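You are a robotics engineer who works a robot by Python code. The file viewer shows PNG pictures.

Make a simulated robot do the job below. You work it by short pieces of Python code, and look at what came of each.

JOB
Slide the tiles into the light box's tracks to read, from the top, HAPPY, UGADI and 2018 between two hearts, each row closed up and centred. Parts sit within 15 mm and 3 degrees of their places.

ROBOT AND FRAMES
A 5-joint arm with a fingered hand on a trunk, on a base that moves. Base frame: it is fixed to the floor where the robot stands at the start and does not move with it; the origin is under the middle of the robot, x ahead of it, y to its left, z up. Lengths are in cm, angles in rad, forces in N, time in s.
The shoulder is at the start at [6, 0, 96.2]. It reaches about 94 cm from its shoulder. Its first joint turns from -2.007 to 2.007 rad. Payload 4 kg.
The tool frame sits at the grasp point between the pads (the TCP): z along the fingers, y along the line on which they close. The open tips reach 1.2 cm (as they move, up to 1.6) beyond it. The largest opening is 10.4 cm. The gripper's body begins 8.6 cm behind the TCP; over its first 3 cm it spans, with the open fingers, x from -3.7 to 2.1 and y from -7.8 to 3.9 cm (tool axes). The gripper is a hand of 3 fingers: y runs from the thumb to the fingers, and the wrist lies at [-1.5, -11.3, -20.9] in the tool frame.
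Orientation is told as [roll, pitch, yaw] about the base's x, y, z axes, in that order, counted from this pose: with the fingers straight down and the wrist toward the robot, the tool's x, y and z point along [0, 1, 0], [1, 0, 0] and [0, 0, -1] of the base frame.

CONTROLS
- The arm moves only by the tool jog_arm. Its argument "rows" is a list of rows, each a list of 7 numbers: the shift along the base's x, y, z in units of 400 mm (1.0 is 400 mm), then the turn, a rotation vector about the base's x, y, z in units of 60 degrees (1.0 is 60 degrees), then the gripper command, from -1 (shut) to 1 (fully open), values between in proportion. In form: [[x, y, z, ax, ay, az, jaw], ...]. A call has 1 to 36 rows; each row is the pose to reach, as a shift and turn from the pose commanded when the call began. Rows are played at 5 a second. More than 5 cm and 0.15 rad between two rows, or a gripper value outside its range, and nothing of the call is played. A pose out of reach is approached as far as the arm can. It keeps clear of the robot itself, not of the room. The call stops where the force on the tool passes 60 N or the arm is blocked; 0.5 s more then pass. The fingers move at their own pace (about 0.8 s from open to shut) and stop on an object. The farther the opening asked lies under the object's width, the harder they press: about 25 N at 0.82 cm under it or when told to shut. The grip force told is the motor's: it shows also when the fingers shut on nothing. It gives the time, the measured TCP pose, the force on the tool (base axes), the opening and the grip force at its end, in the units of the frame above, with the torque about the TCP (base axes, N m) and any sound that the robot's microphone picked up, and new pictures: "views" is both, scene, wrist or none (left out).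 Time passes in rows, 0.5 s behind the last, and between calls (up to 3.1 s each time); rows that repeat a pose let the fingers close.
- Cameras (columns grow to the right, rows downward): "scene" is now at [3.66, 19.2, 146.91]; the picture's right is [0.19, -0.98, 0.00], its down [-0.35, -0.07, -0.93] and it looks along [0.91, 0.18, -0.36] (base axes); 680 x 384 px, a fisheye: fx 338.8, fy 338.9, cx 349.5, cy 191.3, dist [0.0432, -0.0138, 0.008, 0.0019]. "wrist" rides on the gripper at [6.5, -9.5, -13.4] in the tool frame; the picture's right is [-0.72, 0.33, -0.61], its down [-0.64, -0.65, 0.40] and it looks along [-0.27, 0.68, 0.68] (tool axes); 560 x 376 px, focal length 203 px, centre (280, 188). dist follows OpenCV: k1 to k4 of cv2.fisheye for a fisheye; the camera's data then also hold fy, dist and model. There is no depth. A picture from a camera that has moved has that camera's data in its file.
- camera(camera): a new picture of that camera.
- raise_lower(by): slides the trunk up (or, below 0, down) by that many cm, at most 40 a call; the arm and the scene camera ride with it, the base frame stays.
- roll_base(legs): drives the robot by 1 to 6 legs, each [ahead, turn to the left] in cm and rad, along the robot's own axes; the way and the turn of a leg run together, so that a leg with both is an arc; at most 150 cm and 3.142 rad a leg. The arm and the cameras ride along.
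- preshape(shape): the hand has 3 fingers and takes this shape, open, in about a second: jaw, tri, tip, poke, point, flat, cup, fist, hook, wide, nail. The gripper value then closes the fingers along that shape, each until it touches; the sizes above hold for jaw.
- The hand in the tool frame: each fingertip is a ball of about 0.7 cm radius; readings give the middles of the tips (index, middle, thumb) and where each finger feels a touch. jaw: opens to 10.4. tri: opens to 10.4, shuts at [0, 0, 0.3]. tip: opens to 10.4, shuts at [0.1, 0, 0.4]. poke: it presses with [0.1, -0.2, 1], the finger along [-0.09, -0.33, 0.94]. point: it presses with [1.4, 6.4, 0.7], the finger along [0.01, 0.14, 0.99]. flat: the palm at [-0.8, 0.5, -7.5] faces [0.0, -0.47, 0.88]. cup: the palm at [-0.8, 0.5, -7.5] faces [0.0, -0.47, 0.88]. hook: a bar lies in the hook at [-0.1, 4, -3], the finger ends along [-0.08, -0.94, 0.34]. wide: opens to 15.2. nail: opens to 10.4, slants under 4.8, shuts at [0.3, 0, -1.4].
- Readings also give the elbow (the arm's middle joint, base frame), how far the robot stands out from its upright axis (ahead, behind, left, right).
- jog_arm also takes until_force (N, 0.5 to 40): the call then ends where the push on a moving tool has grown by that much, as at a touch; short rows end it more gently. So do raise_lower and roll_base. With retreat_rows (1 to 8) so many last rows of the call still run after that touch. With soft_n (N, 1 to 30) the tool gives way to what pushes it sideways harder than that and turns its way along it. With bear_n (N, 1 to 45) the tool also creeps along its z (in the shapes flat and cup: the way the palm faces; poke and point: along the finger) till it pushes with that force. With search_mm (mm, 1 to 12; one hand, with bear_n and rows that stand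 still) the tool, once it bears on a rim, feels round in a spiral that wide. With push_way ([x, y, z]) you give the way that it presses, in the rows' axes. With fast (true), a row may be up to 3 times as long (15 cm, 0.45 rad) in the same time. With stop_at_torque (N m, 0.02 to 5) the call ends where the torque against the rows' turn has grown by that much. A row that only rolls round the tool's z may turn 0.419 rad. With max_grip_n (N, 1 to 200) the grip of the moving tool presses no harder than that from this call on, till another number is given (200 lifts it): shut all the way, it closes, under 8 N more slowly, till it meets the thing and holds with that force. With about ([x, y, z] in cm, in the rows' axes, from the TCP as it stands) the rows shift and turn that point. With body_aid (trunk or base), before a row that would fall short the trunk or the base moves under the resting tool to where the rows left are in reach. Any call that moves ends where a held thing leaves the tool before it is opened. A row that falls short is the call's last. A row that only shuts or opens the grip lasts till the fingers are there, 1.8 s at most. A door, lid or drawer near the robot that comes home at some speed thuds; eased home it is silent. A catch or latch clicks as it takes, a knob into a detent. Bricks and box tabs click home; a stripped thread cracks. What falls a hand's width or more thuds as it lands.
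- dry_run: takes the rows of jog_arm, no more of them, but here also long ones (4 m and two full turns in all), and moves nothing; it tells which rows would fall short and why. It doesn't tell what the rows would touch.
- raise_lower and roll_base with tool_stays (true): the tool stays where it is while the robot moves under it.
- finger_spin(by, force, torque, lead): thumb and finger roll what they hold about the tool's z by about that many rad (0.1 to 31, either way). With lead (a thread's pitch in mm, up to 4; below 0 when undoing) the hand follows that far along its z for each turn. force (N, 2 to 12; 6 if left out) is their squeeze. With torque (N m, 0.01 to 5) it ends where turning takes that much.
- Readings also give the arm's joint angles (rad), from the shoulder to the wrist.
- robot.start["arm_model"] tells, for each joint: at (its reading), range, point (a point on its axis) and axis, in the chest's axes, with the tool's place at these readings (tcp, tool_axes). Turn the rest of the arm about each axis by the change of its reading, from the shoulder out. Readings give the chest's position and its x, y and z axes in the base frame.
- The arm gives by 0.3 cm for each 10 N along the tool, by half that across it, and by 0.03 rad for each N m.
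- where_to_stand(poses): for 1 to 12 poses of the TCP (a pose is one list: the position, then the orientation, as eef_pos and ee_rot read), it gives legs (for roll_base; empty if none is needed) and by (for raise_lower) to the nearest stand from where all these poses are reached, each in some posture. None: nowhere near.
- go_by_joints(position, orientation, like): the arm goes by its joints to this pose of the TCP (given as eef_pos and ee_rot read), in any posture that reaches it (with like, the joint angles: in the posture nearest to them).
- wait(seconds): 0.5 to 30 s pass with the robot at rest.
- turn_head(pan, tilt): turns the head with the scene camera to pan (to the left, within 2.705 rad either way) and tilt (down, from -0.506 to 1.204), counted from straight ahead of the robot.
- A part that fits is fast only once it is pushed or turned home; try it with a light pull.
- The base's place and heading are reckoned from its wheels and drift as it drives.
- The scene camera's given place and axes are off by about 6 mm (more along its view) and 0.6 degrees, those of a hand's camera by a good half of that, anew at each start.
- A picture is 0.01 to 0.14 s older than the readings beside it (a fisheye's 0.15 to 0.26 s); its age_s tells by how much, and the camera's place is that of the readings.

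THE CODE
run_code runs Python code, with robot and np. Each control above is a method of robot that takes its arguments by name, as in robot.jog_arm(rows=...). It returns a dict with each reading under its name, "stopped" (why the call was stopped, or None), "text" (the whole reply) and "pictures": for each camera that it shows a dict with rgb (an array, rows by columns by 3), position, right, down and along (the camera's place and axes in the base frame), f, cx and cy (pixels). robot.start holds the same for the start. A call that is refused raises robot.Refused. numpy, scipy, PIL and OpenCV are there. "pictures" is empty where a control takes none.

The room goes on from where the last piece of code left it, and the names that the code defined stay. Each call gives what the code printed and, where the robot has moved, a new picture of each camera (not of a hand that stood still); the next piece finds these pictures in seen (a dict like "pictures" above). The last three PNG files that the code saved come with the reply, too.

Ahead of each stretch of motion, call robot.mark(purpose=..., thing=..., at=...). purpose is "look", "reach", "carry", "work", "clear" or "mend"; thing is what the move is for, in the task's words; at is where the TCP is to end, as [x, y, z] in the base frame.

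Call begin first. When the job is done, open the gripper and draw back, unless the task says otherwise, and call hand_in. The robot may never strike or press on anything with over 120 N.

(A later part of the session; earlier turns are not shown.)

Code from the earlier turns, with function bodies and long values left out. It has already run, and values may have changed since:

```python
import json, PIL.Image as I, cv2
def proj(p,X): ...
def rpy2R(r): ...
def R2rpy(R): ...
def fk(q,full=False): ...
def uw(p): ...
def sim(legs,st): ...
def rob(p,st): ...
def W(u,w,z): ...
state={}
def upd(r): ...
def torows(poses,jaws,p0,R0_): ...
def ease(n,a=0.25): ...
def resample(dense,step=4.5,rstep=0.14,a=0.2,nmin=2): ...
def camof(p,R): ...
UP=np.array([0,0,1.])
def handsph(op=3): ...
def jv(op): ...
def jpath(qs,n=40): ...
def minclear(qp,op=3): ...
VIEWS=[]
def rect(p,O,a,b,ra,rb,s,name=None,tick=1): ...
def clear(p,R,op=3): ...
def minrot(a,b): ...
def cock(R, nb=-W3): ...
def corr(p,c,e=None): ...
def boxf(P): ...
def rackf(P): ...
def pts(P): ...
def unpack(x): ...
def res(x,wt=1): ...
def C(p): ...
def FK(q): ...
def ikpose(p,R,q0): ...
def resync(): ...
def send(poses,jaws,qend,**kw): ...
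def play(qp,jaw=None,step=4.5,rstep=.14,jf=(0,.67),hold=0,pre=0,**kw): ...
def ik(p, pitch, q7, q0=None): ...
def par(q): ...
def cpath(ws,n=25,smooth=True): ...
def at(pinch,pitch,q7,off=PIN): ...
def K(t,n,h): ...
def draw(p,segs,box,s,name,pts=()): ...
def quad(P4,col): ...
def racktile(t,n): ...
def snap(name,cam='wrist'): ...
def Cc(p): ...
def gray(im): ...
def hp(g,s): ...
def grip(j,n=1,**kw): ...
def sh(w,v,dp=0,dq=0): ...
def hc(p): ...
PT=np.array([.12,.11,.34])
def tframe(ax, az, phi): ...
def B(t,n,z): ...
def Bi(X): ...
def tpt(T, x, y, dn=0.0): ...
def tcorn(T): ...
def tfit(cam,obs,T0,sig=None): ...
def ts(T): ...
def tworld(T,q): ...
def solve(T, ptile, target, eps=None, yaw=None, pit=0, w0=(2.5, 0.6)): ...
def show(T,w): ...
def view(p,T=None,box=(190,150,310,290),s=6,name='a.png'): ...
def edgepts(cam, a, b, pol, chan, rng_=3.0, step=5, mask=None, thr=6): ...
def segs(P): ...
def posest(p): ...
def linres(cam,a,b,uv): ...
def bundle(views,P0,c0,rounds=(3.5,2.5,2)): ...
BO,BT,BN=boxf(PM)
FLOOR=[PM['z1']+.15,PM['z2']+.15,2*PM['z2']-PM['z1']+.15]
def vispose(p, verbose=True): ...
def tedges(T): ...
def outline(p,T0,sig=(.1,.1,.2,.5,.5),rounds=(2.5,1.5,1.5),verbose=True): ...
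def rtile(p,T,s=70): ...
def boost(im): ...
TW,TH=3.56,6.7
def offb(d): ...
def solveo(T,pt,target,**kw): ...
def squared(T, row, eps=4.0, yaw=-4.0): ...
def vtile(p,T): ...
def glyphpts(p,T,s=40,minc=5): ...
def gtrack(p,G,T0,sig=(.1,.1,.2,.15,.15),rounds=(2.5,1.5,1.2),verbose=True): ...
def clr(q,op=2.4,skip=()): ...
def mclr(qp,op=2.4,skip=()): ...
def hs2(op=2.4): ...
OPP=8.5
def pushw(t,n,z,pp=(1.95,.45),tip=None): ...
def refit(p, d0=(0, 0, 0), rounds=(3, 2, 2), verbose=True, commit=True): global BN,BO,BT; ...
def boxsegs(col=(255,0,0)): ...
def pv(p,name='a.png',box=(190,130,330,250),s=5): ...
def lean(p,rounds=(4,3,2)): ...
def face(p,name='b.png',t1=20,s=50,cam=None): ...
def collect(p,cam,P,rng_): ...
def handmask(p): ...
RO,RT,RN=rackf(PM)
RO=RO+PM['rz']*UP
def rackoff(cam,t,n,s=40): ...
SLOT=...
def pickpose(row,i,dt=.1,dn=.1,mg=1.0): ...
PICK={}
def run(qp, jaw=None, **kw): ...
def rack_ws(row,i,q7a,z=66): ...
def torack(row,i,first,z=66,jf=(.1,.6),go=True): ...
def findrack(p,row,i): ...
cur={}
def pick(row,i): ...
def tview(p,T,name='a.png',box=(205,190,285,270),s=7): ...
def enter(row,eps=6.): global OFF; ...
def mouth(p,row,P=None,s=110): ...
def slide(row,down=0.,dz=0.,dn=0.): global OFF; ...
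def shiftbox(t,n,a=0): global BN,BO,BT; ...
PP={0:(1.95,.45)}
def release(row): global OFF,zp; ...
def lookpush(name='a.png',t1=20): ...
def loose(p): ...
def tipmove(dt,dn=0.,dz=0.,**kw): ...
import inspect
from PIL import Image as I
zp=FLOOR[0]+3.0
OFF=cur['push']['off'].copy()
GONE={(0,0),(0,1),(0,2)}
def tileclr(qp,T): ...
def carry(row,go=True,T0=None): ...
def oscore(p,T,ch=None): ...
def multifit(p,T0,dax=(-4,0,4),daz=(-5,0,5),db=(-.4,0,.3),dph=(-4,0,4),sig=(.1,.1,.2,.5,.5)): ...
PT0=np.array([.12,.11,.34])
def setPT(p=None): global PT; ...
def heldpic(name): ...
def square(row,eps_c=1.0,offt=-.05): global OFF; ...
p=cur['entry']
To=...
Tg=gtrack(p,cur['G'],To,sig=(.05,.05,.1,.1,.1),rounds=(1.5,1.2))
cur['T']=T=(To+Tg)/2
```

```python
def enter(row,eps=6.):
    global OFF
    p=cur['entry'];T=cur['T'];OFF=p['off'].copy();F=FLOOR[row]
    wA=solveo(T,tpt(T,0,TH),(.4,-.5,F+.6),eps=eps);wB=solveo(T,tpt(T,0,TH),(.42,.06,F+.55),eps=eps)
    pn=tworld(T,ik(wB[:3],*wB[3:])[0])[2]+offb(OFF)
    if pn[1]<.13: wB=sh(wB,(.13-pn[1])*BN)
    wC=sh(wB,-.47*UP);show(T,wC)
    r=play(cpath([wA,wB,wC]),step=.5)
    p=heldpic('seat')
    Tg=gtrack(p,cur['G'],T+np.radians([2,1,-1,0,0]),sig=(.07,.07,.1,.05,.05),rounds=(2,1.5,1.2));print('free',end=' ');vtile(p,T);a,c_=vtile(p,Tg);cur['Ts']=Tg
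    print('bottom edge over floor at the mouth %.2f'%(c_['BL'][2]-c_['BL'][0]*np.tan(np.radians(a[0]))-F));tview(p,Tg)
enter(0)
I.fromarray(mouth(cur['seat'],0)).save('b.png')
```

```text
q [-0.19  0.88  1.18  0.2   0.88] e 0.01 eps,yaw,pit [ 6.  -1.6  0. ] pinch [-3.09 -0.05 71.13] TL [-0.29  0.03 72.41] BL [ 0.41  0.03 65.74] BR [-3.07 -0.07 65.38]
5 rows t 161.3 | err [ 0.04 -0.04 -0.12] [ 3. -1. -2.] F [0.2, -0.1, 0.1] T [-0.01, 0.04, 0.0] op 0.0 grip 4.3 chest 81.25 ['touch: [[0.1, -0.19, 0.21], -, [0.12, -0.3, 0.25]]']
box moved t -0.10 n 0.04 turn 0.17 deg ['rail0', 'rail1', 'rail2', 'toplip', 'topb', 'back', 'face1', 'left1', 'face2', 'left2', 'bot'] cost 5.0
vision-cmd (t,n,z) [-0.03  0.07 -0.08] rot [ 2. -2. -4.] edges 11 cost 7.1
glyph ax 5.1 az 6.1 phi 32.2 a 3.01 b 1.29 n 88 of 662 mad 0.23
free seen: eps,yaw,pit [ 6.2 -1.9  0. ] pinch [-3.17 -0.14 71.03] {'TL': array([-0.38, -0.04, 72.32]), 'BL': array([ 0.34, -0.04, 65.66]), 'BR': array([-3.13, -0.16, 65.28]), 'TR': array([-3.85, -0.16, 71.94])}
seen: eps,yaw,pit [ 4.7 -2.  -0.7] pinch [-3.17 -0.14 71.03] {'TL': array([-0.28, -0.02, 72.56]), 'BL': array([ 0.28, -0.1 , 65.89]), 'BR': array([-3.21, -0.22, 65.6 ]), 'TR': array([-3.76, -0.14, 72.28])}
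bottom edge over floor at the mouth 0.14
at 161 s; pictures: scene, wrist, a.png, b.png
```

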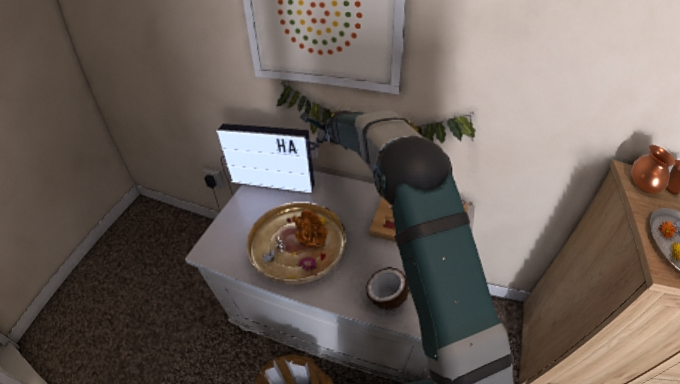

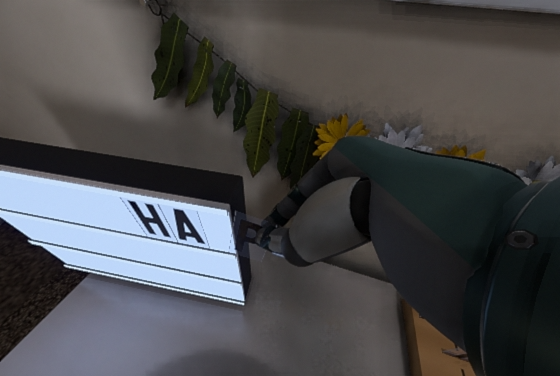

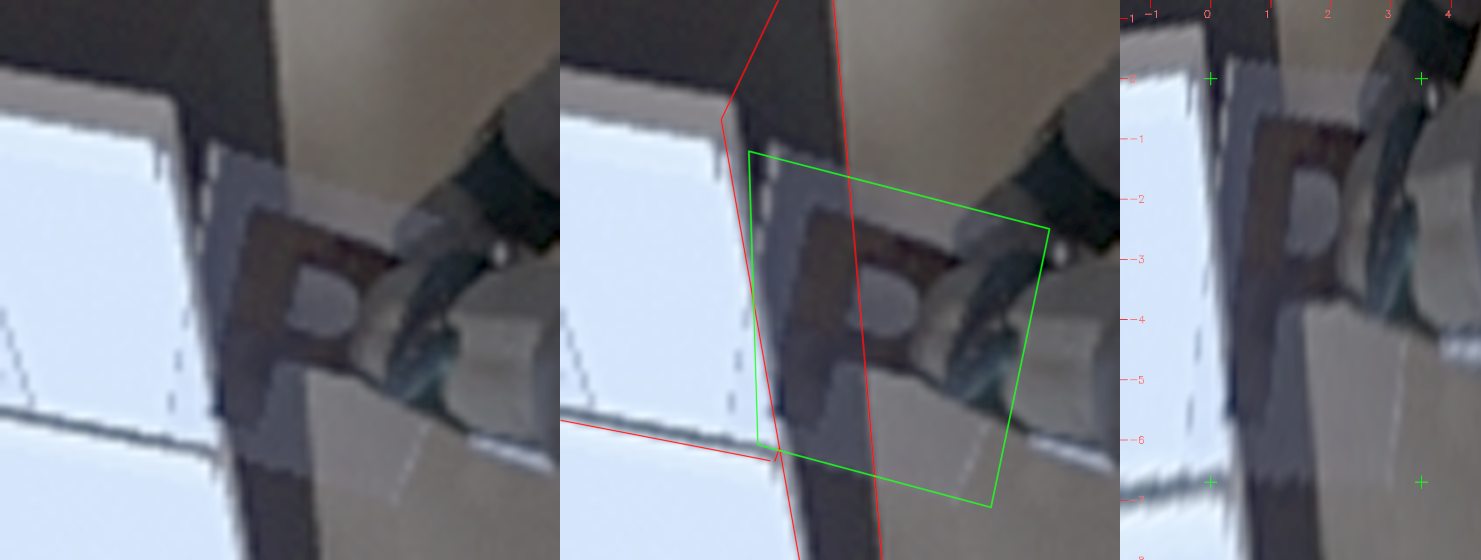

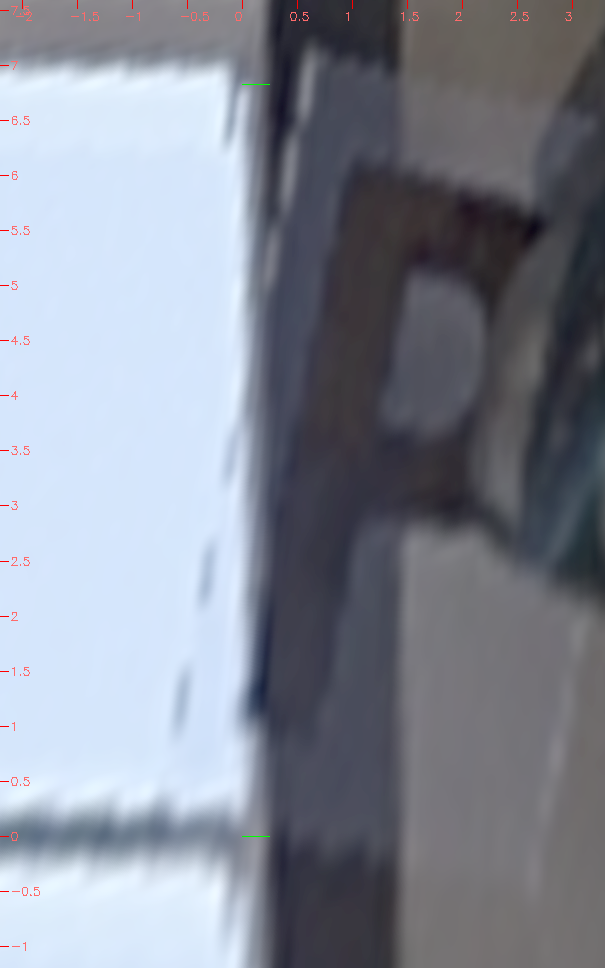

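```python
p=cur['seat'];print(PT,p['tips'])
T=cur['T']
To=multifit(p,T+np.radians([0,0,-5,0,0]),dax=(-2,2),daz=(-2,2),db=(0,),dph=(-2,2))
Tg=gtrack(p,cur['G'],To,sig=(.05,.05,.1,.1,.1),rounds=(1.5,1.2))
vtile(p,To);vtile(p,Tg);tview(p,To)
```

```text
[ 0.17 -0.27  0.27] [[ 0.16  0.31  0.4 ]
 [-0.93 -0.25 -5.61]
 [ 0.04 -0.92  0.2 ]]
29.3 ax 4.2 az 5.4 phi 26.9 a 2.93 b 1.12 {'L': 7.5, 'To': 9.0, 'Bo': 9.1, 'R': 3.7}
29.3 ax 4.3 az 5.4 phi 26.9 a 2.93 b 1.12 {'L': 7.5, 'To': 9.0, 'Bo': 9.1, 'R': 3.7}
29.3 ax 4.3 az 5.4 phi 26.9 a 2.93 b 1.12 {'L': 7.5, 'To': 9.0, 'Bo': 9.1, 'R': 3.7}
29.3 ax 4.3 az 5.4 phi 26.9 a 2.93 b 1.12 {'L': 7.5, 'To': 9.0, 'Bo': 9.1, 'R': 3.7}
glyph ax 5.7 az 6.3 phi 25.8 a 2.91 b 1.15 n 139 of 662 mad 0.17
seen: eps,yaw,pit [10.  -3.1 -0.2] pinch [-3.17 -0.14 71.03] {'TL': array([-0.49,  0.02, 72.64]), 'BL': array([ 0.68, -0.  , 66.05]), 'BR': array([-2.76, -0.19, 65.44]), 'TR': array([-3.93, -0.16, 72.04])}
seen: eps,yaw,pit [11.1 -1.5 -0.4] pinch [-3.17 -0.14 71.03] {'TL': array([-0.54, -0.06, 72.72]), 'BL': array([ 0.75, -0.1 , 66.15]), 'BR': array([-2.68, -0.19, 65.47]), 'TR': array([-3.97, -0.15, 72.05])}
at 161 s; pictures: a.png
```

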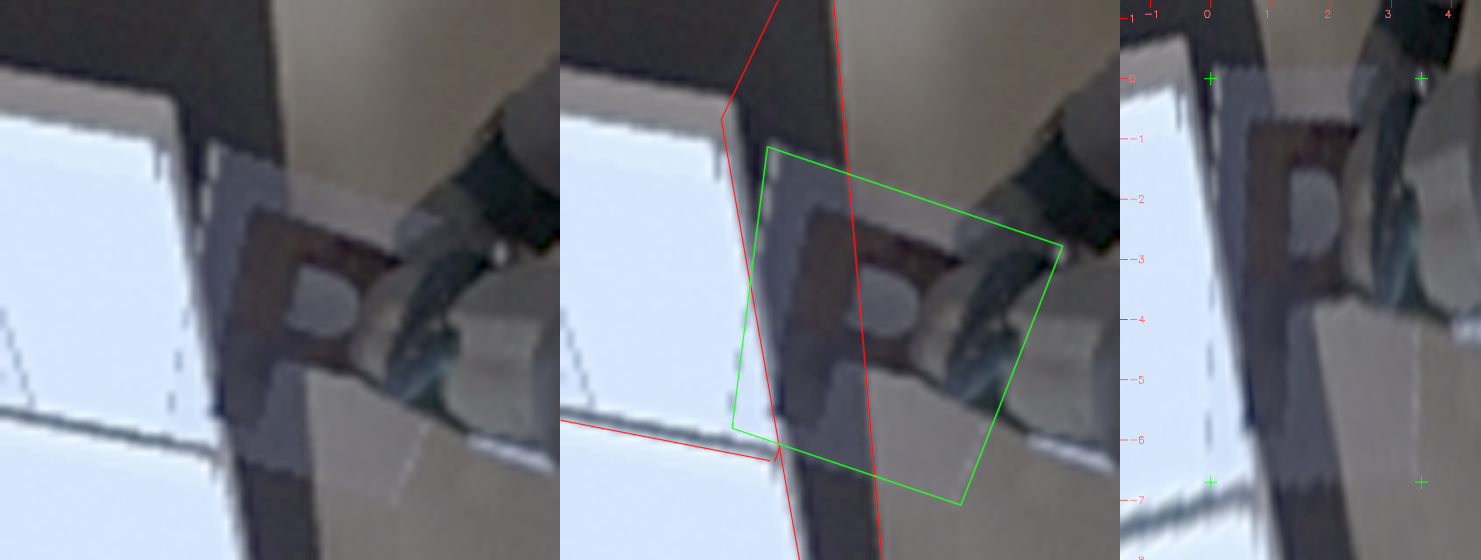

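```python
def slide(row,down=0.,dz=0.,dn=0.,tend=-.95):
    global OFF
    p=cur['seat'];T=cur['T'];OFF=p['off'].copy();F=FLOOR[row]+dz;ws=[]
    t0=(tworld(T,state['qc'])[2]+offb(OFF))[0]
    if abs(down)>.03 or abs(dn)>.03: ws.append(sh(par(state['qc']),-down*UP+dn*BN))
    for t,n,eps,g in [(t0+.5,.05+dn,5.3,.0),(-1.8,-.04+dn/2,3.2,.05),(tend,-.08,2.5,.07)]:
        e=np.radians(eps);z=F+g+(TH-T[4])/np.cos(e)+t*np.tan(e);ws.append(solveo(T,PT,(t,n,z),eps=eps))
    show(T,ws[-1])
    r=play(cpath(ws),step=.36,rstep=.03,until_force=2.5,hold=1)
    p=heldpic('in')
    Tg=gtrack(p,cur['G'],T+np.radians([-1,-1,0,0,0]),sig=(.07,.07,.1,.1,.1),rounds=(3,2,1.5,1.2));print('free',end=' ');vtile(p,T);vtile(p,Tg);tview(p,Tg);cur['Ti']=Tg
cur['T'][2]=np.radians(29.3);cur['T'][4]=1.03
slide(0,dz=0.)
I.fromarray(mouth(cur['in'],0)).save('b.png')
```

```text
q [-0.22  0.94  1.03  0.32  0.78] e 0.01 eps,yaw,pit [2.5 3.6 0. ] pinch [-0.91 -0.14 71.5 ] TL [ 1.95 -0.32 72.66] BL [ 2.24 -0.32 65.96] BR [-1.25 -0.1  65.81]
10 rows t 163.5 | err [-0.04 -0.09 -0.01] [ 1. -1. -2.] F [0.5, 0.1, -0.1] T [-0.07, -0.02, -0.03] op 0.0 grip 3.7 chest 81.25 ['touch: [[0.06, -0.21, 0.34], -, [0.06, -0.24, 0.33]]']
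box moved t -0.00 n 0.03 turn 0.13 deg ['rail0', 'rail1', 'rail2', 'toplip', 'topb', 'back', 'face1', 'left1', 'face2', 'left2', 'bot'] cost 5.2
vision-cmd (t,n,z) [-0.07  0.11 -0.02] rot [ 1. -1. -4.] edges 11 cost 5.9
glyph ax 7.7 az 5.0 phi 31.9 a 2.91 b 1.15 n 230 of 662 mad 0.21
free seen: eps,yaw,pit [2.6 3.4 0. ] pinch [-1.01 -0.03 71.46] {'TL': array([ 1.85, -0.2 , 72.62]), 'BL': array([ 2.16, -0.2 , 65.93]), 'BR': array([-1.33,  0.01, 65.77]), 'TR': array([-1.64,  0.01, 72.46])}
seen: eps,yaw,pit [-0.   4.9  1.9] pinch [-1.01 -0.03 71.46] {'TL': array([ 1.89, -0.31, 72.6 ]), 'BL': array([ 1.89, -0.09, 65.9 ]), 'BR': array([-1.6 ,  0.2 , 65.91]), 'TR': array([-1.6 , -0.02, 72.61])}
at 164 s; pictures: scene, wrist, a.png, b.png
```

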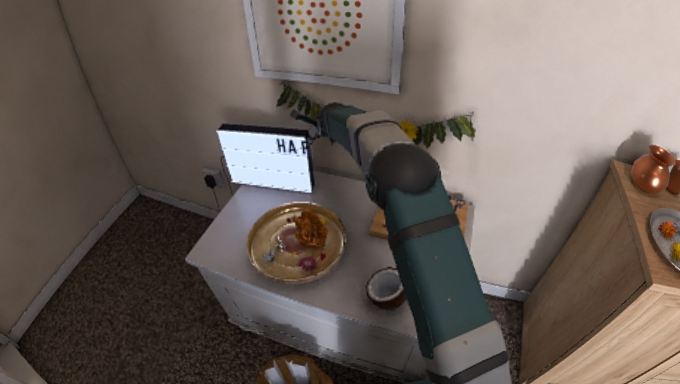

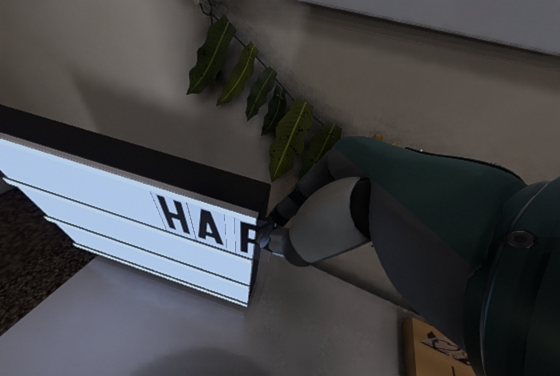

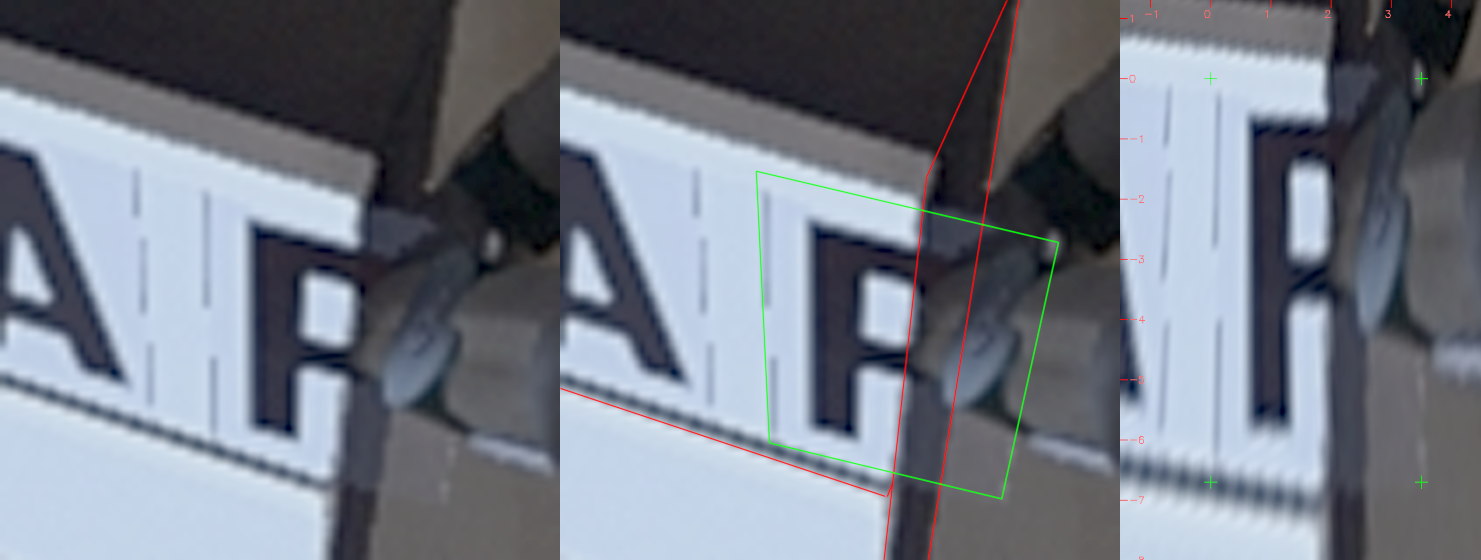

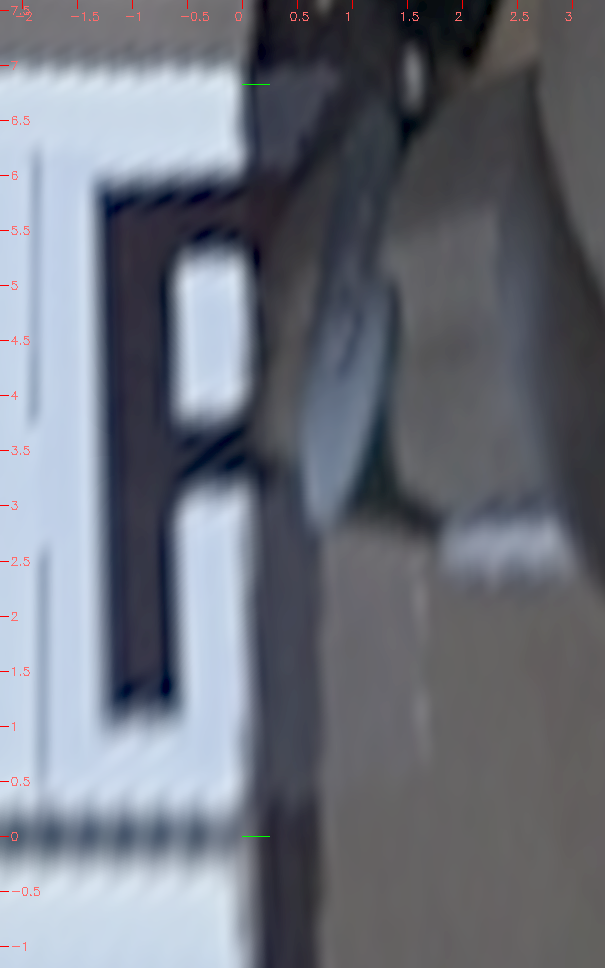

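```python
def realtip(p,key='l'):
    return Bi(p[key+'p']+p[key+'R']@p['tips'][0])
def release(row,pp=None,op=None,tw=-1.6):
    global OFF,zp
    pinch_t=Bi(cur['in']['vp']+cur['in']['vR']@PT)[0]
    setPT();OFF=.04*BN;zp=FLOOR[row]+3.0;w0=par(state['qc']);pp=pp or PP[row];op=op or OPP
    wS=pushw(tw-1.55,.2,zp,pp);w1=sh(w0,-max(0,pinch_t+.95)*BT);wm=sh(w1,-2.0*BT-.2*BN)
    robot.mark(purpose='clear',thing='tile in its track',at=[float(x) for x in wm[:3]])
    q=ik(w1[:3],*w1[3:])[0];r=send([FK(q)]*2,[jv(2.8)]*2,q)
    ws=[wm,np.r_[(wm[:3]+wS[:3])/2-1.0*BT,(wm[3:]+wS[3:])/2],wS]
    qp=cpath(ws);print(mclr(qp,op))
    robot.mark(purpose='work',thing='push the tile along its track',at=[float(x) for x in pushw(2.4,-.8,zp,pp)[:3]])
    r=play(qp,jv(op),step=2.2,jf=(.1,.7))
    r=play(cpath([pushw(tw-.7,.22,zp,pp),pushw(-1.0,.02,zp,pp),pushw(-1.3,-.38,zp,pp),pushw(-1.45,-.8,zp,pp),pushw(-.6,-.83,zp,pp)]),step=.45)
    lookpush();print('real tip',realtip(cur['push']))
release(0)
```

```text
2 rows t 165.0 | err [ 0.01 -0.04 -0.05] [ 1. -1. -2.] F [0.5, -0.9, -0.1] T [-0.03, 0.01, -0.02] op 2.97 grip 0.0 chest 81.25 []
{'box': (1.6, 'i1'), 'wall': (1.9, 'i2'), 'idol': (4.1, 't2'), 'plate': (9.6, 'thumb'), 'table': (12.8, 'thumb'), 'coco': (18.4, 'wr')}
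6 rows t 166.6 | err [-0.12  0.11  0.07] [-1. -3. -1.] F [0.1, 0.9, -0.1] T [0.03, 0.02, 0.02] op 8.58 grip 0.1 chest 81.25 []
11 rows t 169.3 | err [ 0.01  0.07 -0.05] [ 2. -0. -2.] F [0.3, 0.1, -0.5] T [0.0, -0.01, -0.02] op 8.58 grip 0.0 chest 81.25 []
box moved t 0.06 n 0.08 turn 0.18 deg ['rail0', 'rail1', 'rail2', 'back', 'left0', 'face1', 'left1', 'left2', 'bot'] cost 9.6
vision-cmd (t,n,z) [0.08 0.06 0.09] rot [ 3. -1. -2.] edges 9 cost 10.5
tip seen [-0.52 -0.8  68.8 ] loose fit [-0.53 -0.86 68.83] [0.03 4.99 0.37]
real tip [-0.52 -0.81 68.87]
at 169 s; pictures: scene, wrist, a.png
```

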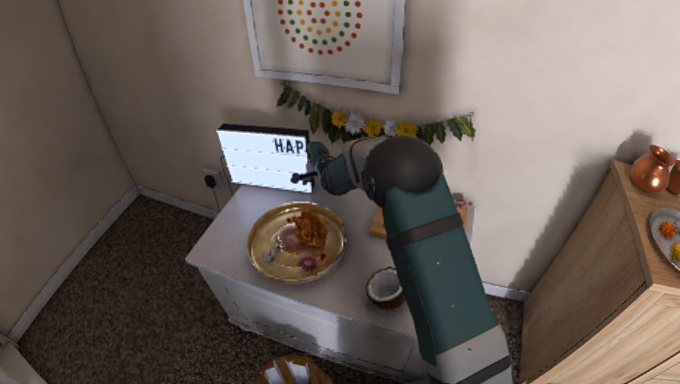

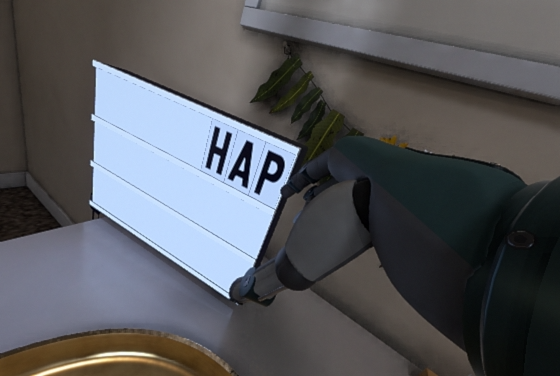

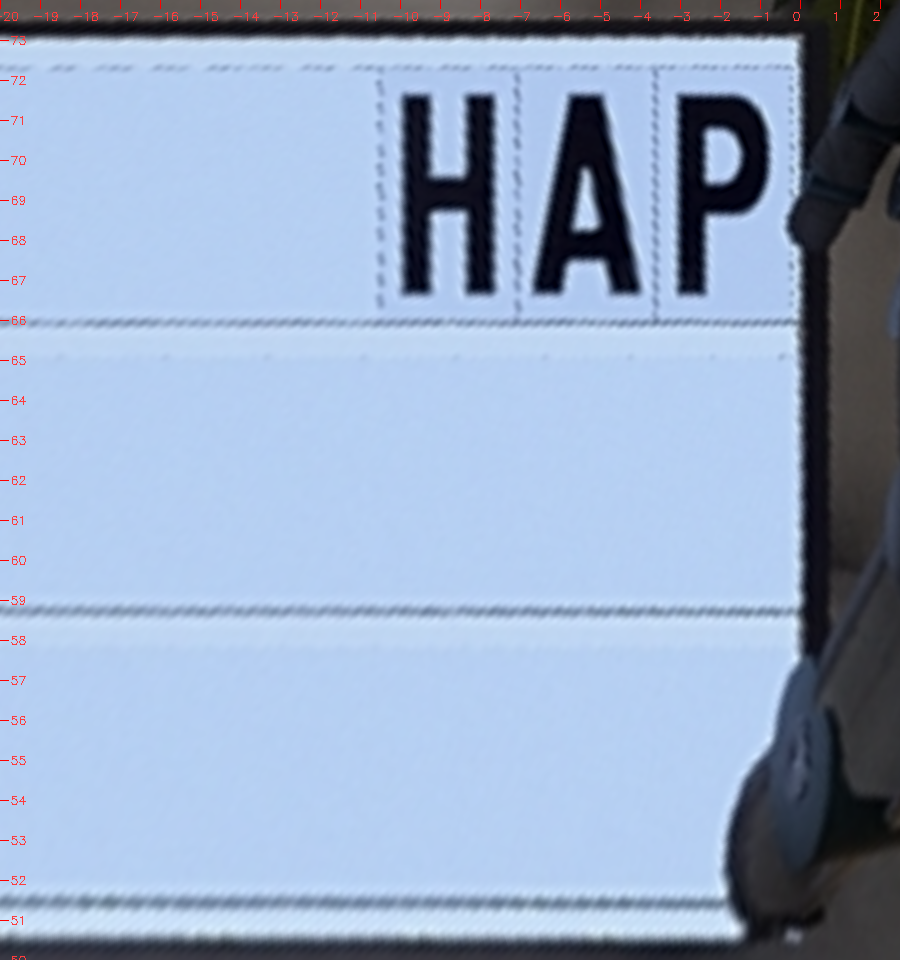

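```python
def push2(tend=2.5,nt=-.76,step=.45,t1=20):
    p=cur['push'];rt=realtip(p);dn=nt-rt[1];print('dn %.2f'%dn)
    ws=[tipmove(.5,dn,0),tipmove(tend-rt[0],dn,0)]
    r=play(cpath(ws),step=step,until_force=2.0,hold=0)
    lookpush(t1=t1);print('real tip',realtip(cur['push']))
push2()
```

```text
dn 0.05
9 rows t 171.4 | err [-0.02 -0.11 -0.09] [ 2.  1. -1.] F [-0.7, 0.0, 0.1] T [0.01, -0.02, -0.02] op 8.55 grip 0.1 chest 81.25 ['touch: [[-0.31, 5.39, 1.0], -, -]']
box moved t -0.18 n 0.20 turn 0.52 deg ['rail0', 'rail1', 'rail2', 'left0', 'left1', 'left2', 'bot'] cost 9.9
vision-cmd (t,n,z) [-0.06  0.09 -0.06] rot [ 3. -2. -4.] edges 7 cost 14.2
tip seen [ 2.35 -0.72 68.65] loose fit [ 2.48 -0.83 68.69] [0.03 4.99 0.37]
real tip [ 2.5  -0.77 68.73]
at 171 s; pictures: scene, wrist, a.png
```

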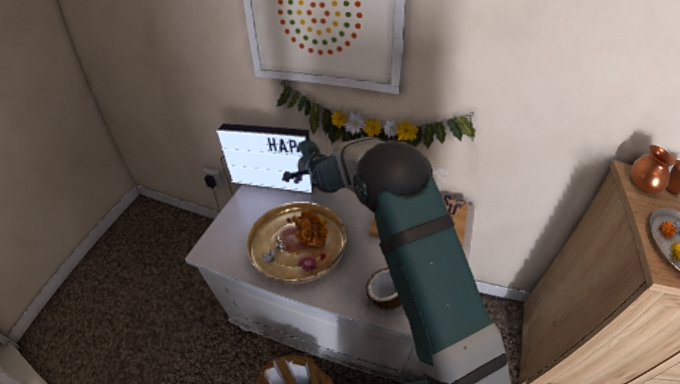

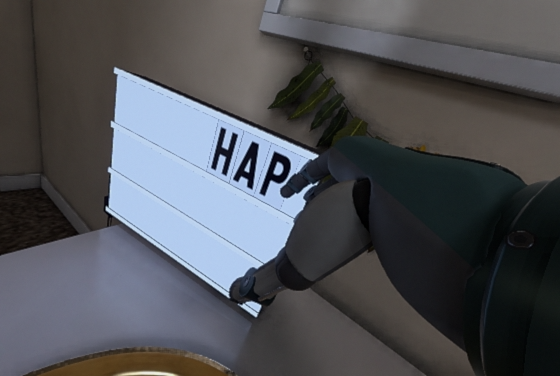

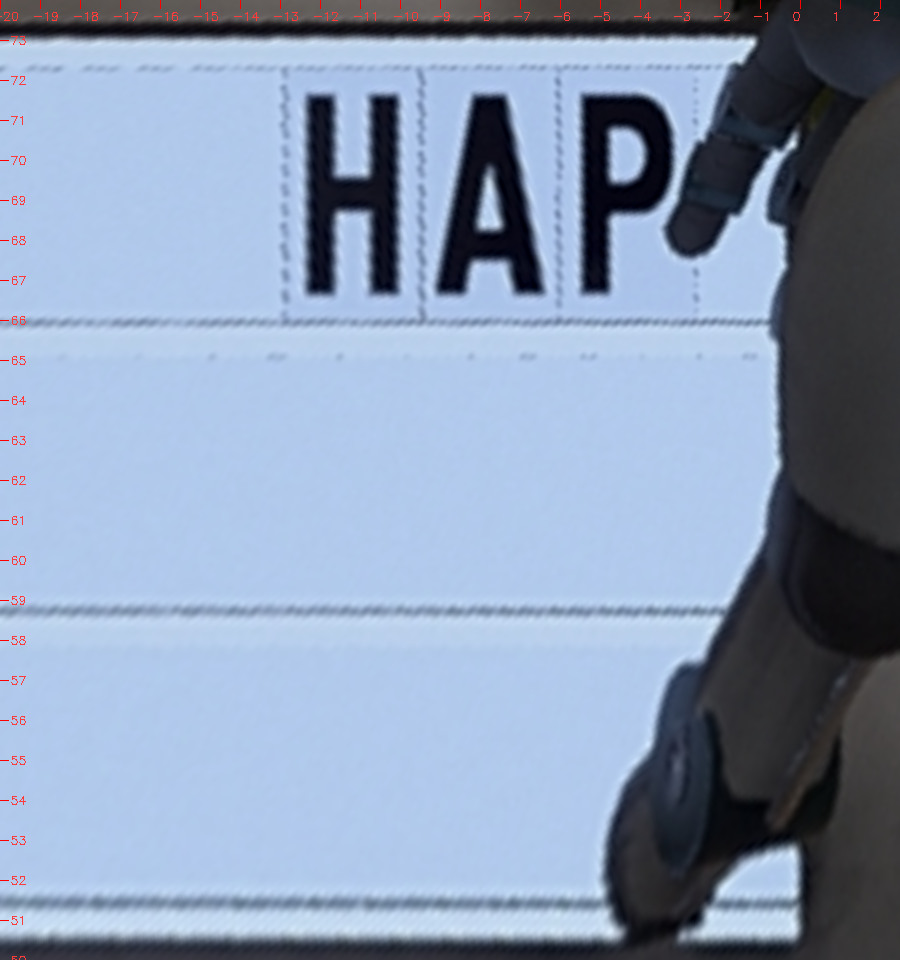

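```python
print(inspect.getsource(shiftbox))
def follow(p,g=.7):
    d,_=refit(p,commit=False);p['d']=d;shiftbox(g*d[0],g*d[1],g*np.degrees(d[2]))
def heldpic(name,g=.6):
    p=snap(name);p['held']=True;cur[name]=p;setPT(p);follow(p,g);vispose(p);return p
def fitheld(p,T0,wide=True):
    best=None
    for b_ in ((.7,1.0,1.3) if wide else (T0[4],)):
        for az in (-3,2):
            for ph in (-3,3):
                T=np.array(T0)+np.radians([0,az,ph,0,0]);T[4]=b_
                try:T=outline(p,T,rounds=(2.5,1.5,1.5),verbose=False)
                except Exception:continue
                s_,o=oscore(p,T);s_+=min(o.get('To',0),5)+min(o.get('Bo',0),5)+min(o.get('R',0),2)+min(o.get('L',0),5)
                if best is None or s_>best[0]:best=(s_,T,o)
    print('fit %.1f'%best[0],ts(best[1]),best[2]);return best[1]
def carry(row,go=True,T0=None):
    setPT(cur['held'])
    T=np.array([np.radians(6.5),np.radians(3.5),np.radians(cur['phi0']+2),2.9,1.1]) if T0 is None else T0;cur['T']=T
    zb=FLOOR[row]+(.6 if row<2 else 2.3)
    wP=solve(T,tpt(T,0,TH),(-1.1,1.2,zb),yaw=-7);w=par(state['qc']);u=uw(w)[0]
    zm=max(67.5,wP[2]-2)
    ws=[np.r_[W(u+.3,uw(w)[1]-1.6,65.7),w[3]-.13,w[4]+.45],np.r_[W((u+47)/2,28,zm),2.9,-0.8],np.r_[wP[:3]-3.5*BT-1.0*BN+UP*(.3 if row==0 else 2.5),wP[3]+.08,wP[4]-.35],wP]
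    qp=cpath(ws);print(mclr(qp,.2))
    cs=[[FK(q)[0]+FK(q)[1]@v for v in tcorn(T).values()] for q in qp];cs=np.array(cs).reshape(-1,3)
    tc_=tileclr(qp,T);print('tile lowest %.1f'%cs[:,2].min(),'to other tiles',tc_,'max t %.2f'%Bi(cs)[:,0].max())
    if not go or tc_[0]<.4:return
    r=run(qp,max_grip_n=4)
    p=heldpic('presq',.8)
    cur['T']=T=fitheld(p,T);cur['G']=glyphpts(p,T);vtile(p,T);tview(p,T)
def fetch(row,i,first,jf=(.3,.65)):
    setPT();torack(row,i,first,jf=jf);GONE.add((row,i));r=pick(row,i)
    t=r.get('touch');assert t and t[0] and t[2],'no hold'
    carry(row)
follow(cur['push'],.6)
fetch(0,3,[tipmove(-.3,-.9,0),np.r_[B(-8,-2.5,64.5),2.55,.25]])
```

```text
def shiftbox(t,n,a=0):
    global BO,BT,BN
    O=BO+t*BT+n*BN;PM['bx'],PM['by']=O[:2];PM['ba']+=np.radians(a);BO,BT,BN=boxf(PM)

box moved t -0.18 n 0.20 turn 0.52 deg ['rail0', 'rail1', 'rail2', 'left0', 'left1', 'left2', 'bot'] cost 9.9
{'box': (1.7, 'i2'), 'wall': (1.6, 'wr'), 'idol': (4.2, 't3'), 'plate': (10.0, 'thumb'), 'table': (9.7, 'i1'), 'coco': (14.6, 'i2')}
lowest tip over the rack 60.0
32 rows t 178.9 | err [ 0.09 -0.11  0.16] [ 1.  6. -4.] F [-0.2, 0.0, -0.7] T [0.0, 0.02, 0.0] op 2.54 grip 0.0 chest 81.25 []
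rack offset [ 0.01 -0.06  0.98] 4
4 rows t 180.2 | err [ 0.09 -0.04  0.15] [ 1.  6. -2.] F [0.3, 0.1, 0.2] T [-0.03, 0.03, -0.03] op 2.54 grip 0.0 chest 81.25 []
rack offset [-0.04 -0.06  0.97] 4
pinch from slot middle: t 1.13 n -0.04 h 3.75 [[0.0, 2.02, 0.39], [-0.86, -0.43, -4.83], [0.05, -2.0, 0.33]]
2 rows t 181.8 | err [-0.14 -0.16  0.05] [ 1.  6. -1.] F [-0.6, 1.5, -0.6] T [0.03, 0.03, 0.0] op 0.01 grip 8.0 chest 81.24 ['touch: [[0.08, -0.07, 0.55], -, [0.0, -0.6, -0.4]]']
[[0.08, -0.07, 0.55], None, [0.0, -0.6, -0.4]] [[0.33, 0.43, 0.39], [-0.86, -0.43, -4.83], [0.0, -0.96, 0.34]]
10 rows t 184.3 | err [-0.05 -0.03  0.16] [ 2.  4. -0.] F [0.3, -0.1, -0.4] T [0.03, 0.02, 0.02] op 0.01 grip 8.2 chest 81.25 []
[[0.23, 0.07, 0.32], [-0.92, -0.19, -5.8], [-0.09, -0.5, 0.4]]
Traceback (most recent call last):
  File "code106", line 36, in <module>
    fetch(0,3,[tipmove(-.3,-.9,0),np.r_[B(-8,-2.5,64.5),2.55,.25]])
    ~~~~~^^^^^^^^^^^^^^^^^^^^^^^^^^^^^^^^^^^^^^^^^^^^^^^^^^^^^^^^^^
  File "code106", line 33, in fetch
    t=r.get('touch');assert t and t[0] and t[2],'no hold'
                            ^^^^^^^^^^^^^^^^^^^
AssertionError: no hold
at 184 s; pictures: scene, wrist, a.png, b.png
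```

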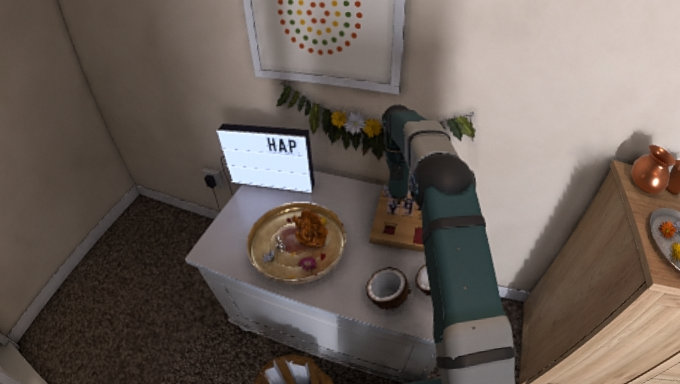

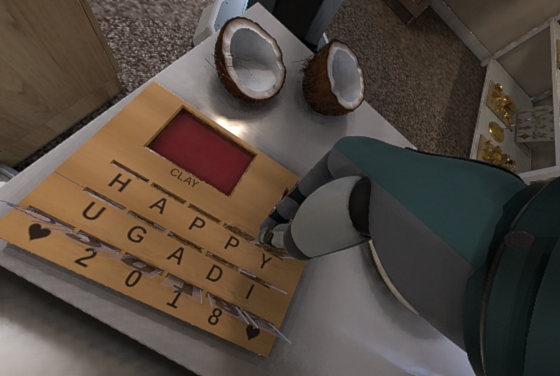

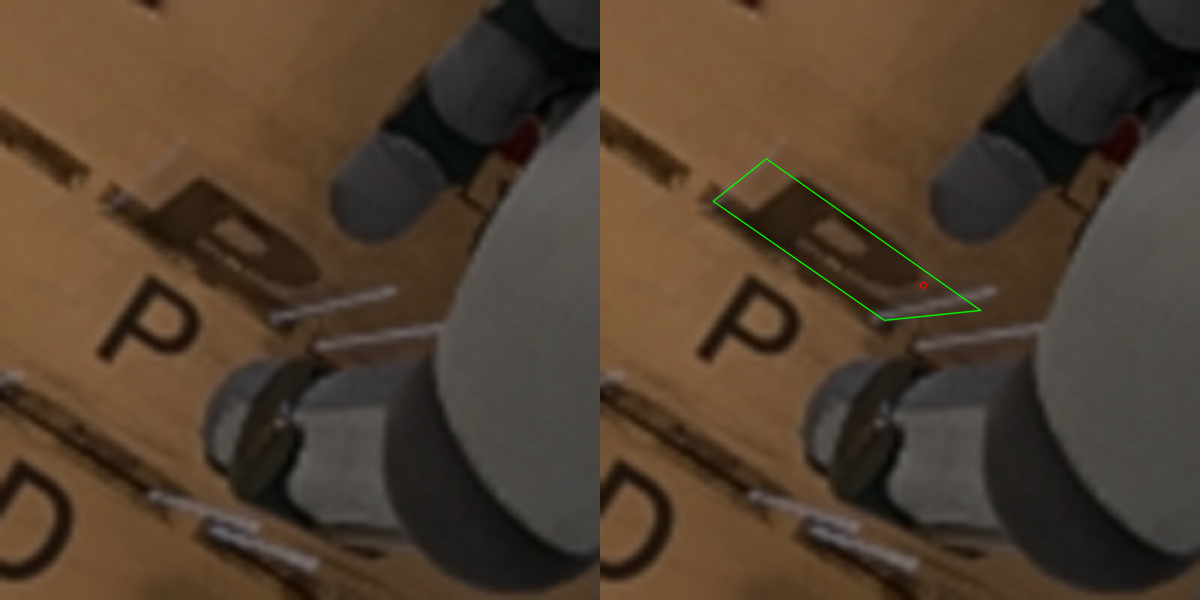

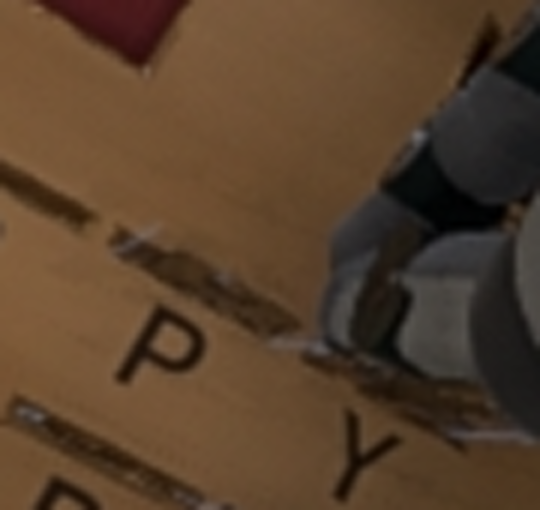

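```python
GONE.discard((0,3));setPT()
print(RO,RT,RN)
for k,v in enumerate(VIEWS):
    if v['name'] in('held','at','pre'):print(k,v['name'],v['tips'][0],v['tips'][2],(v['tp']+v['tR']@PT0-RO)@np.stack([RT,RN,UP],1))
pa=[v for v in VIEWS if v['name']=='at'][-1];pr=[v for v in VIEWS if v['name']=='pre'][-1];ph=cur['held']
ims=[]
for v in (pr,pa,ph):
    c_=Cc(v);u0,v0=proj(c_,K(17.73,10.28,2))[0]
    ims.append(draw(c_,[],(int(u0)-32,int(v0)-26,int(u0)+32,int(v0)+26),8,None));print(int(u0)-32,int(v0)-26)
I.fromarray(boost(np.hstack(ims))).save('a.png')
```

```text
[ 98.46 -15.93  53.59] [0.7  0.71 0.  ] [ 0.71 -0.7   0.  ]
25 pre [0.06 2.04 0.42] [ 0.05 -2.09  0.48] [10.44 10.01  7.02]
26 at [0.06 2.04 0.42] [ 0.05 -2.09  0.48] [10.26 10.39  3.75]
27 held [0.21 0.58 0.39] [-0.03 -0.48  0.37] [10.29  7.6   7.34]
41 pre [0.   1.87 0.45] [-0.02 -1.97  0.3 ] [14.6  10.06  7.07]
42 at [0.   1.87 0.45] [-0.02 -1.97  0.3 ] [14.38 10.24  3.82]
43 held [0.16 0.27 0.46] [ 0.03 -0.84  0.2 ] [14.64  7.51  7.42]
50 pre [0.   2.02 0.39] [ 0.05 -2.    0.33] [18.89 10.17  7.31]
51 at [0.   2.02 0.39] [ 0.05 -2.    0.33] [18.85 10.27  3.9 ]
52 held [0.23 0.07 0.32] [-0.09 -0.5   0.4 ] [18.72  7.5   7.41]
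211 199
220 196
197 220
at 184 s; pictures: a.png
```

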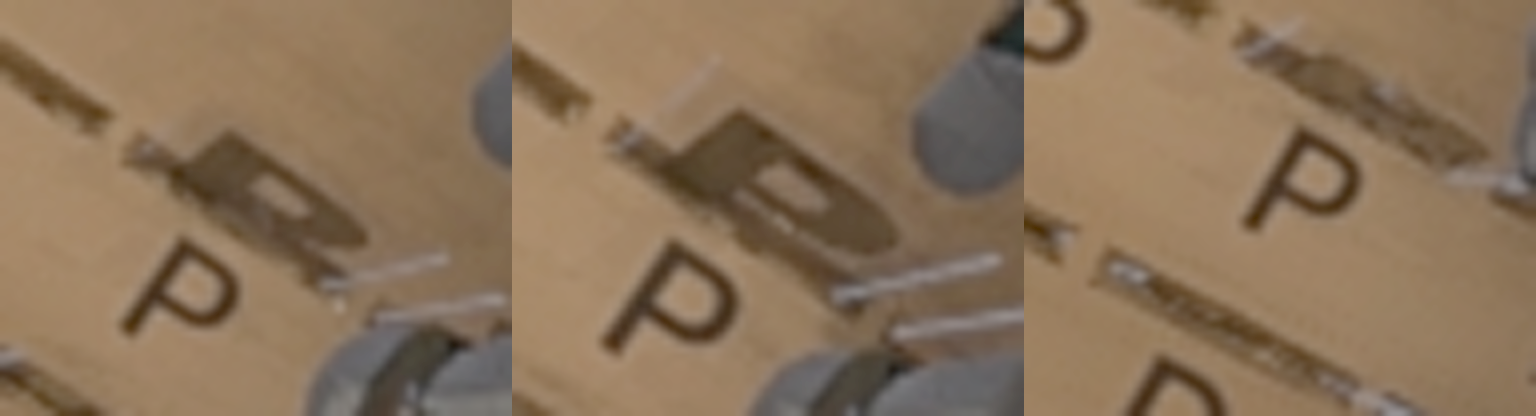

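```python
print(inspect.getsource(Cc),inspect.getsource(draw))
Mr=np.stack([RT,RN,UP],1)
ca=Cc(pa);cp_=Cc(pr)
def ray_(c_,uv):
    d=c_['along']+c_['right']*(uv[0]-c_['cx'])/c_['f']+c_['down']*(uv[1]-c_['cy'])/c_['f'];return c_['position'],d/np.linalg.norm(d)
def onh(c_,uv,h):
    o,d=ray_(c_,uv);return (o+d*(RO[2]+h-o[2])/d[2]-RO)@Mr
o_=np.array([-.5,-.5])
for h in (4.5,4.7,4.9,5.1,5.3):
    a=onh(ca,np.r_[245.5,203.75]+o_,h);b=onh(ca,np.r_[280.75,228.5]+o_,h);print(h,a,b,'w %.2f'%np.linalg.norm(a-b),'pre',onh(cp_,np.r_[266.9,231.25]+o_,h))
print(onh(ca,np.r_[233.75,214.1]+o_,0),onh(ca,np.r_[260.75,233.1]+o_,0),cur['off'])
print('cam',(ca['position']-RO)@Mr,(cp_['position']-RO)@Mr)
```

```text
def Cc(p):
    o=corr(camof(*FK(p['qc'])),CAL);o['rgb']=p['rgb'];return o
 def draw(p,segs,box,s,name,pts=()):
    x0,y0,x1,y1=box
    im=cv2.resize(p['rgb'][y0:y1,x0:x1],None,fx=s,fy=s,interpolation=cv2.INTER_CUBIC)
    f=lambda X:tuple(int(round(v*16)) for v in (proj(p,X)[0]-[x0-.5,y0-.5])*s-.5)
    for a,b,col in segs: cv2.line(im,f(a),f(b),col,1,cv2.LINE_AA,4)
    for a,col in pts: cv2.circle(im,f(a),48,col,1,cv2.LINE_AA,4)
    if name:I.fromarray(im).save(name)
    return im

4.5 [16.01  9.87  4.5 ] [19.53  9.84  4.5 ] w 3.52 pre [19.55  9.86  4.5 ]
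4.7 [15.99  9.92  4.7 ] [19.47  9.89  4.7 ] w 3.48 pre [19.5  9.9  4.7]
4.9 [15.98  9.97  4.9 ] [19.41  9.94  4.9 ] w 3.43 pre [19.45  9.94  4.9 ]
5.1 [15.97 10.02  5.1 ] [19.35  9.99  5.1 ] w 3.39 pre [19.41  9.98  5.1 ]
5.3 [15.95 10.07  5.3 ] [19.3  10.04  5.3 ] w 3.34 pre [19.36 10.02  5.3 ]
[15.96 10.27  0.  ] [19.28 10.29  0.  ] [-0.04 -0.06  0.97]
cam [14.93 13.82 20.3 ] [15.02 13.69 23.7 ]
at 184 s; pictures: none, as the robot has not moved
```

```python
HP=3.55
def pick(row,i,lift_n=5):
    nm,tc,n0=SLOT[row][i];o=cur['off'];w0=par(state['qc'])
    q=state['qc'];j=state['jaw'];r=send([FK(q)],[-1],q,max_grip_n=8)
    t=r.get('touch');print(t,r['fingertips'])
    ck=cock(FK(q)[1],-RN);cur['phi0']=ck[3];print('cock',ck.round(1))
    w=par(q);robot.mark(purpose='carry',thing='tile '+nm,at=[float(x) for x in B(-.9,-.1,FLOOR[row]+5.5)])
    ws=[sh(w,1.5*UP-.1*RN),sh(w,2.05*UP-.5*RN),sh(w,2.45*UP-1.5*RN),sh(w,3.8*UP-2.6*RN)]
    r=play(cpath(ws),step=.8,max_grip_n=lift_n);p=snap('held');cur['held']=p;print(r['fingertips'])
    draw(hc(p),[],(205,185,295,270),6,'b.png')
    return r
def atpic(row,i):
    nm,tc,n0=SLOT[row][i]
    p=snap('at');o=findrack(p,row,i);cur['off']=o;cur['at']=p
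    P_,R=FK(state['qc']);d=P_+R@PT-RO;print('pinch from slot middle: t %.2f n %.2f h %.2f'%(d@RT-tc-o[0],d@RN-n0-o[1],d[2]),'read h %.2f'%(p['tp']+p['tR']@PT-RO)[2],p['tips'][0],p['tips'][2])
    a=draw(Cc(p),[],(215,180,315,280),6,None)
    b=draw(Cc(p),quad(racktile(tc+o[0],n0+o[1]),(0,255,0)),(215,180,315,280),6,None,[(P_+R@PT,(255,0,0))]);I.fromarray(np.hstack([a,b])).save('a.png')
row,i=0,3;nm,tc,n0=SLOT[row][i];wg=PICK[row,i][1];o=np.array([0.05,0])
wg=at(K(tc+1.03+o[0],n0-.1+o[1],HP),wg[3],wg[4],PT)
robot.mark(purpose='mend',thing='tile P, pinch it again',at=[float(x) for x in wg[:3]])
qp=cpath([sh(wg,3.2*UP-.5*RN),sh(wg,1.6*UP-.1*RN),wg]);print(mclr(qp,2.5))
r=play(qp,jv(2.5),step=1.2,jf=(0,.2));atpic(row,i)
```

```text
{'box': (23.3, 'wr'), 'wall': (1.5, 'wr'), 'idol': (15.1, 'palm'), 'plate': (15.0, 'mid'), 'table': (6.2, 'i1'), 'coco': (13.2, 'i2')}
6 rows t 186.0 | err [ 0.05 -0.22  0.2 ] [-0.  2. -4.] F [-1.4, 3.3, 2.7] T [0.0, 0.06, -0.01] op 2.9 grip 0.0 chest 81.25 ['touch: [[-0.08, 1.82, 0.64], [-0.32, 0.4, -2.75], -]']
numpy/_core/fromnumeric.py:3860: RuntimeWarning: Mean of empty slice.
  return _methods._mean(a, axis=axis, dtype=dtype,
numpy/_core/_methods.py:144: RuntimeWarning: invalid value encountered in scalar divide
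  ret = ret.dtype.type(ret / rcount)
rack offset nan 0
Traceback (most recent call last):
  File "code109", line 22, in <module>
    r=play(qp,jv(2.5),step=1.2,jf=(0,.2));atpic(row,i)
                                          ~~~~~^^^^^^^
  File "code109", line 15, in atpic
    P_,R=FK(state['qc']);d=P_+R@PT-RO;print('pinch from slot middle: t %.2f n %.2f h %.2f'%(d@RT-tc-o[0],d@RN-n0-o[1],d[2]),'read h %.2f'%(p['tp']+p['tR']@PT-RO)[2],p['tips'][0],p['tips'][2])
                                                                                                    ~^^^
IndexError: invalid index to scalar variable.
at 186 s; pictures: scene, wrist
```

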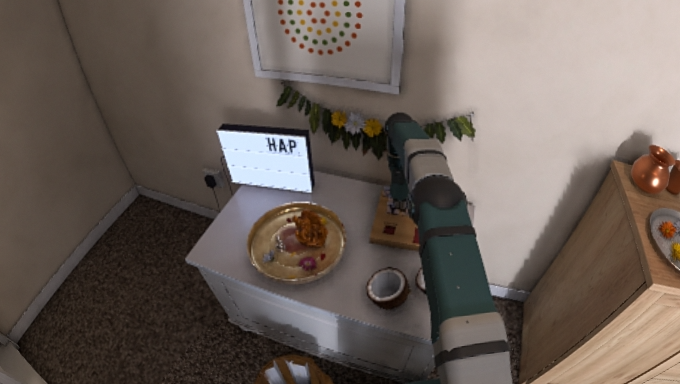

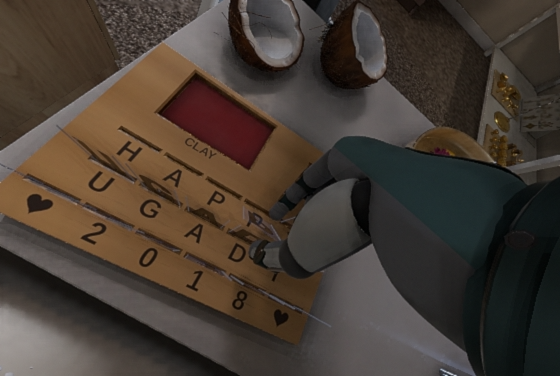

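```python
print(state['r']['text'])
p=snap('oops');I.fromarray(boost(cv2.resize(p['rgb'][20:376,0:400],None,fx=3,fy=3,interpolation=cv2.INTER_CUBIC))).save('a.png')
I.fromarray(boost(cv2.resize(pa['rgb'][20:376,0:400],None,fx=3,fy=3,interpolation=cv2.INTER_CUBIC))).save('b.png')
sc=robot.camera(camera='scene')['pictures']['scene'];I.fromarray(boost(cv2.resize(sc['rgb'][110:310,320:520],None,fx=5,fy=5,interpolation=cv2.INTER_CUBIC))).save('s.png')
```

```text
time: 186.0
eef_pos: [119.1, -9.84, 57.68]
ee_rot: [0.141, 0.361, 2.373]
force: [-1.4, 3.3, 2.7]
torque: [0.0, 0.06, -0.01]
opening: 2.9
finger_force: 0.0
shape: tip
fingertips: [[0.02, 2.26, 0.4], [-0.97, -0.39, -4.67], [-0.03, -2.19, 0.36]]
touch: [[-0.08, 1.82, 0.64], [-0.32, 0.4, -2.75], -]
joint angles: [0.049, 1.271, 0.0, 0.6, 0.0, 1.581, -2.7]
elbow: [92.07, 4.44, 87.65]
joints allow a turn about the tool's z of: [0.0, 0.0]
trunk travel left (down, up): [-32.5, 66.5]
robot x, y, heading: [55.92, 19.5, -0.343]
stands out: [79.4, 28.6, 32.6, 32.6]
chest position: [55.6, 19.41, 81.25]
chest axes: [[0.9412, -0.3379, 0.0003], [0.3379, 0.9412, -0.0003], [-0.0002, 0.0003, 1.0]]
head pan, tilt: [-0.101, 0.75]
stops so far: 1
at 186 s; pictures: a.png, b.png, s.png
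```

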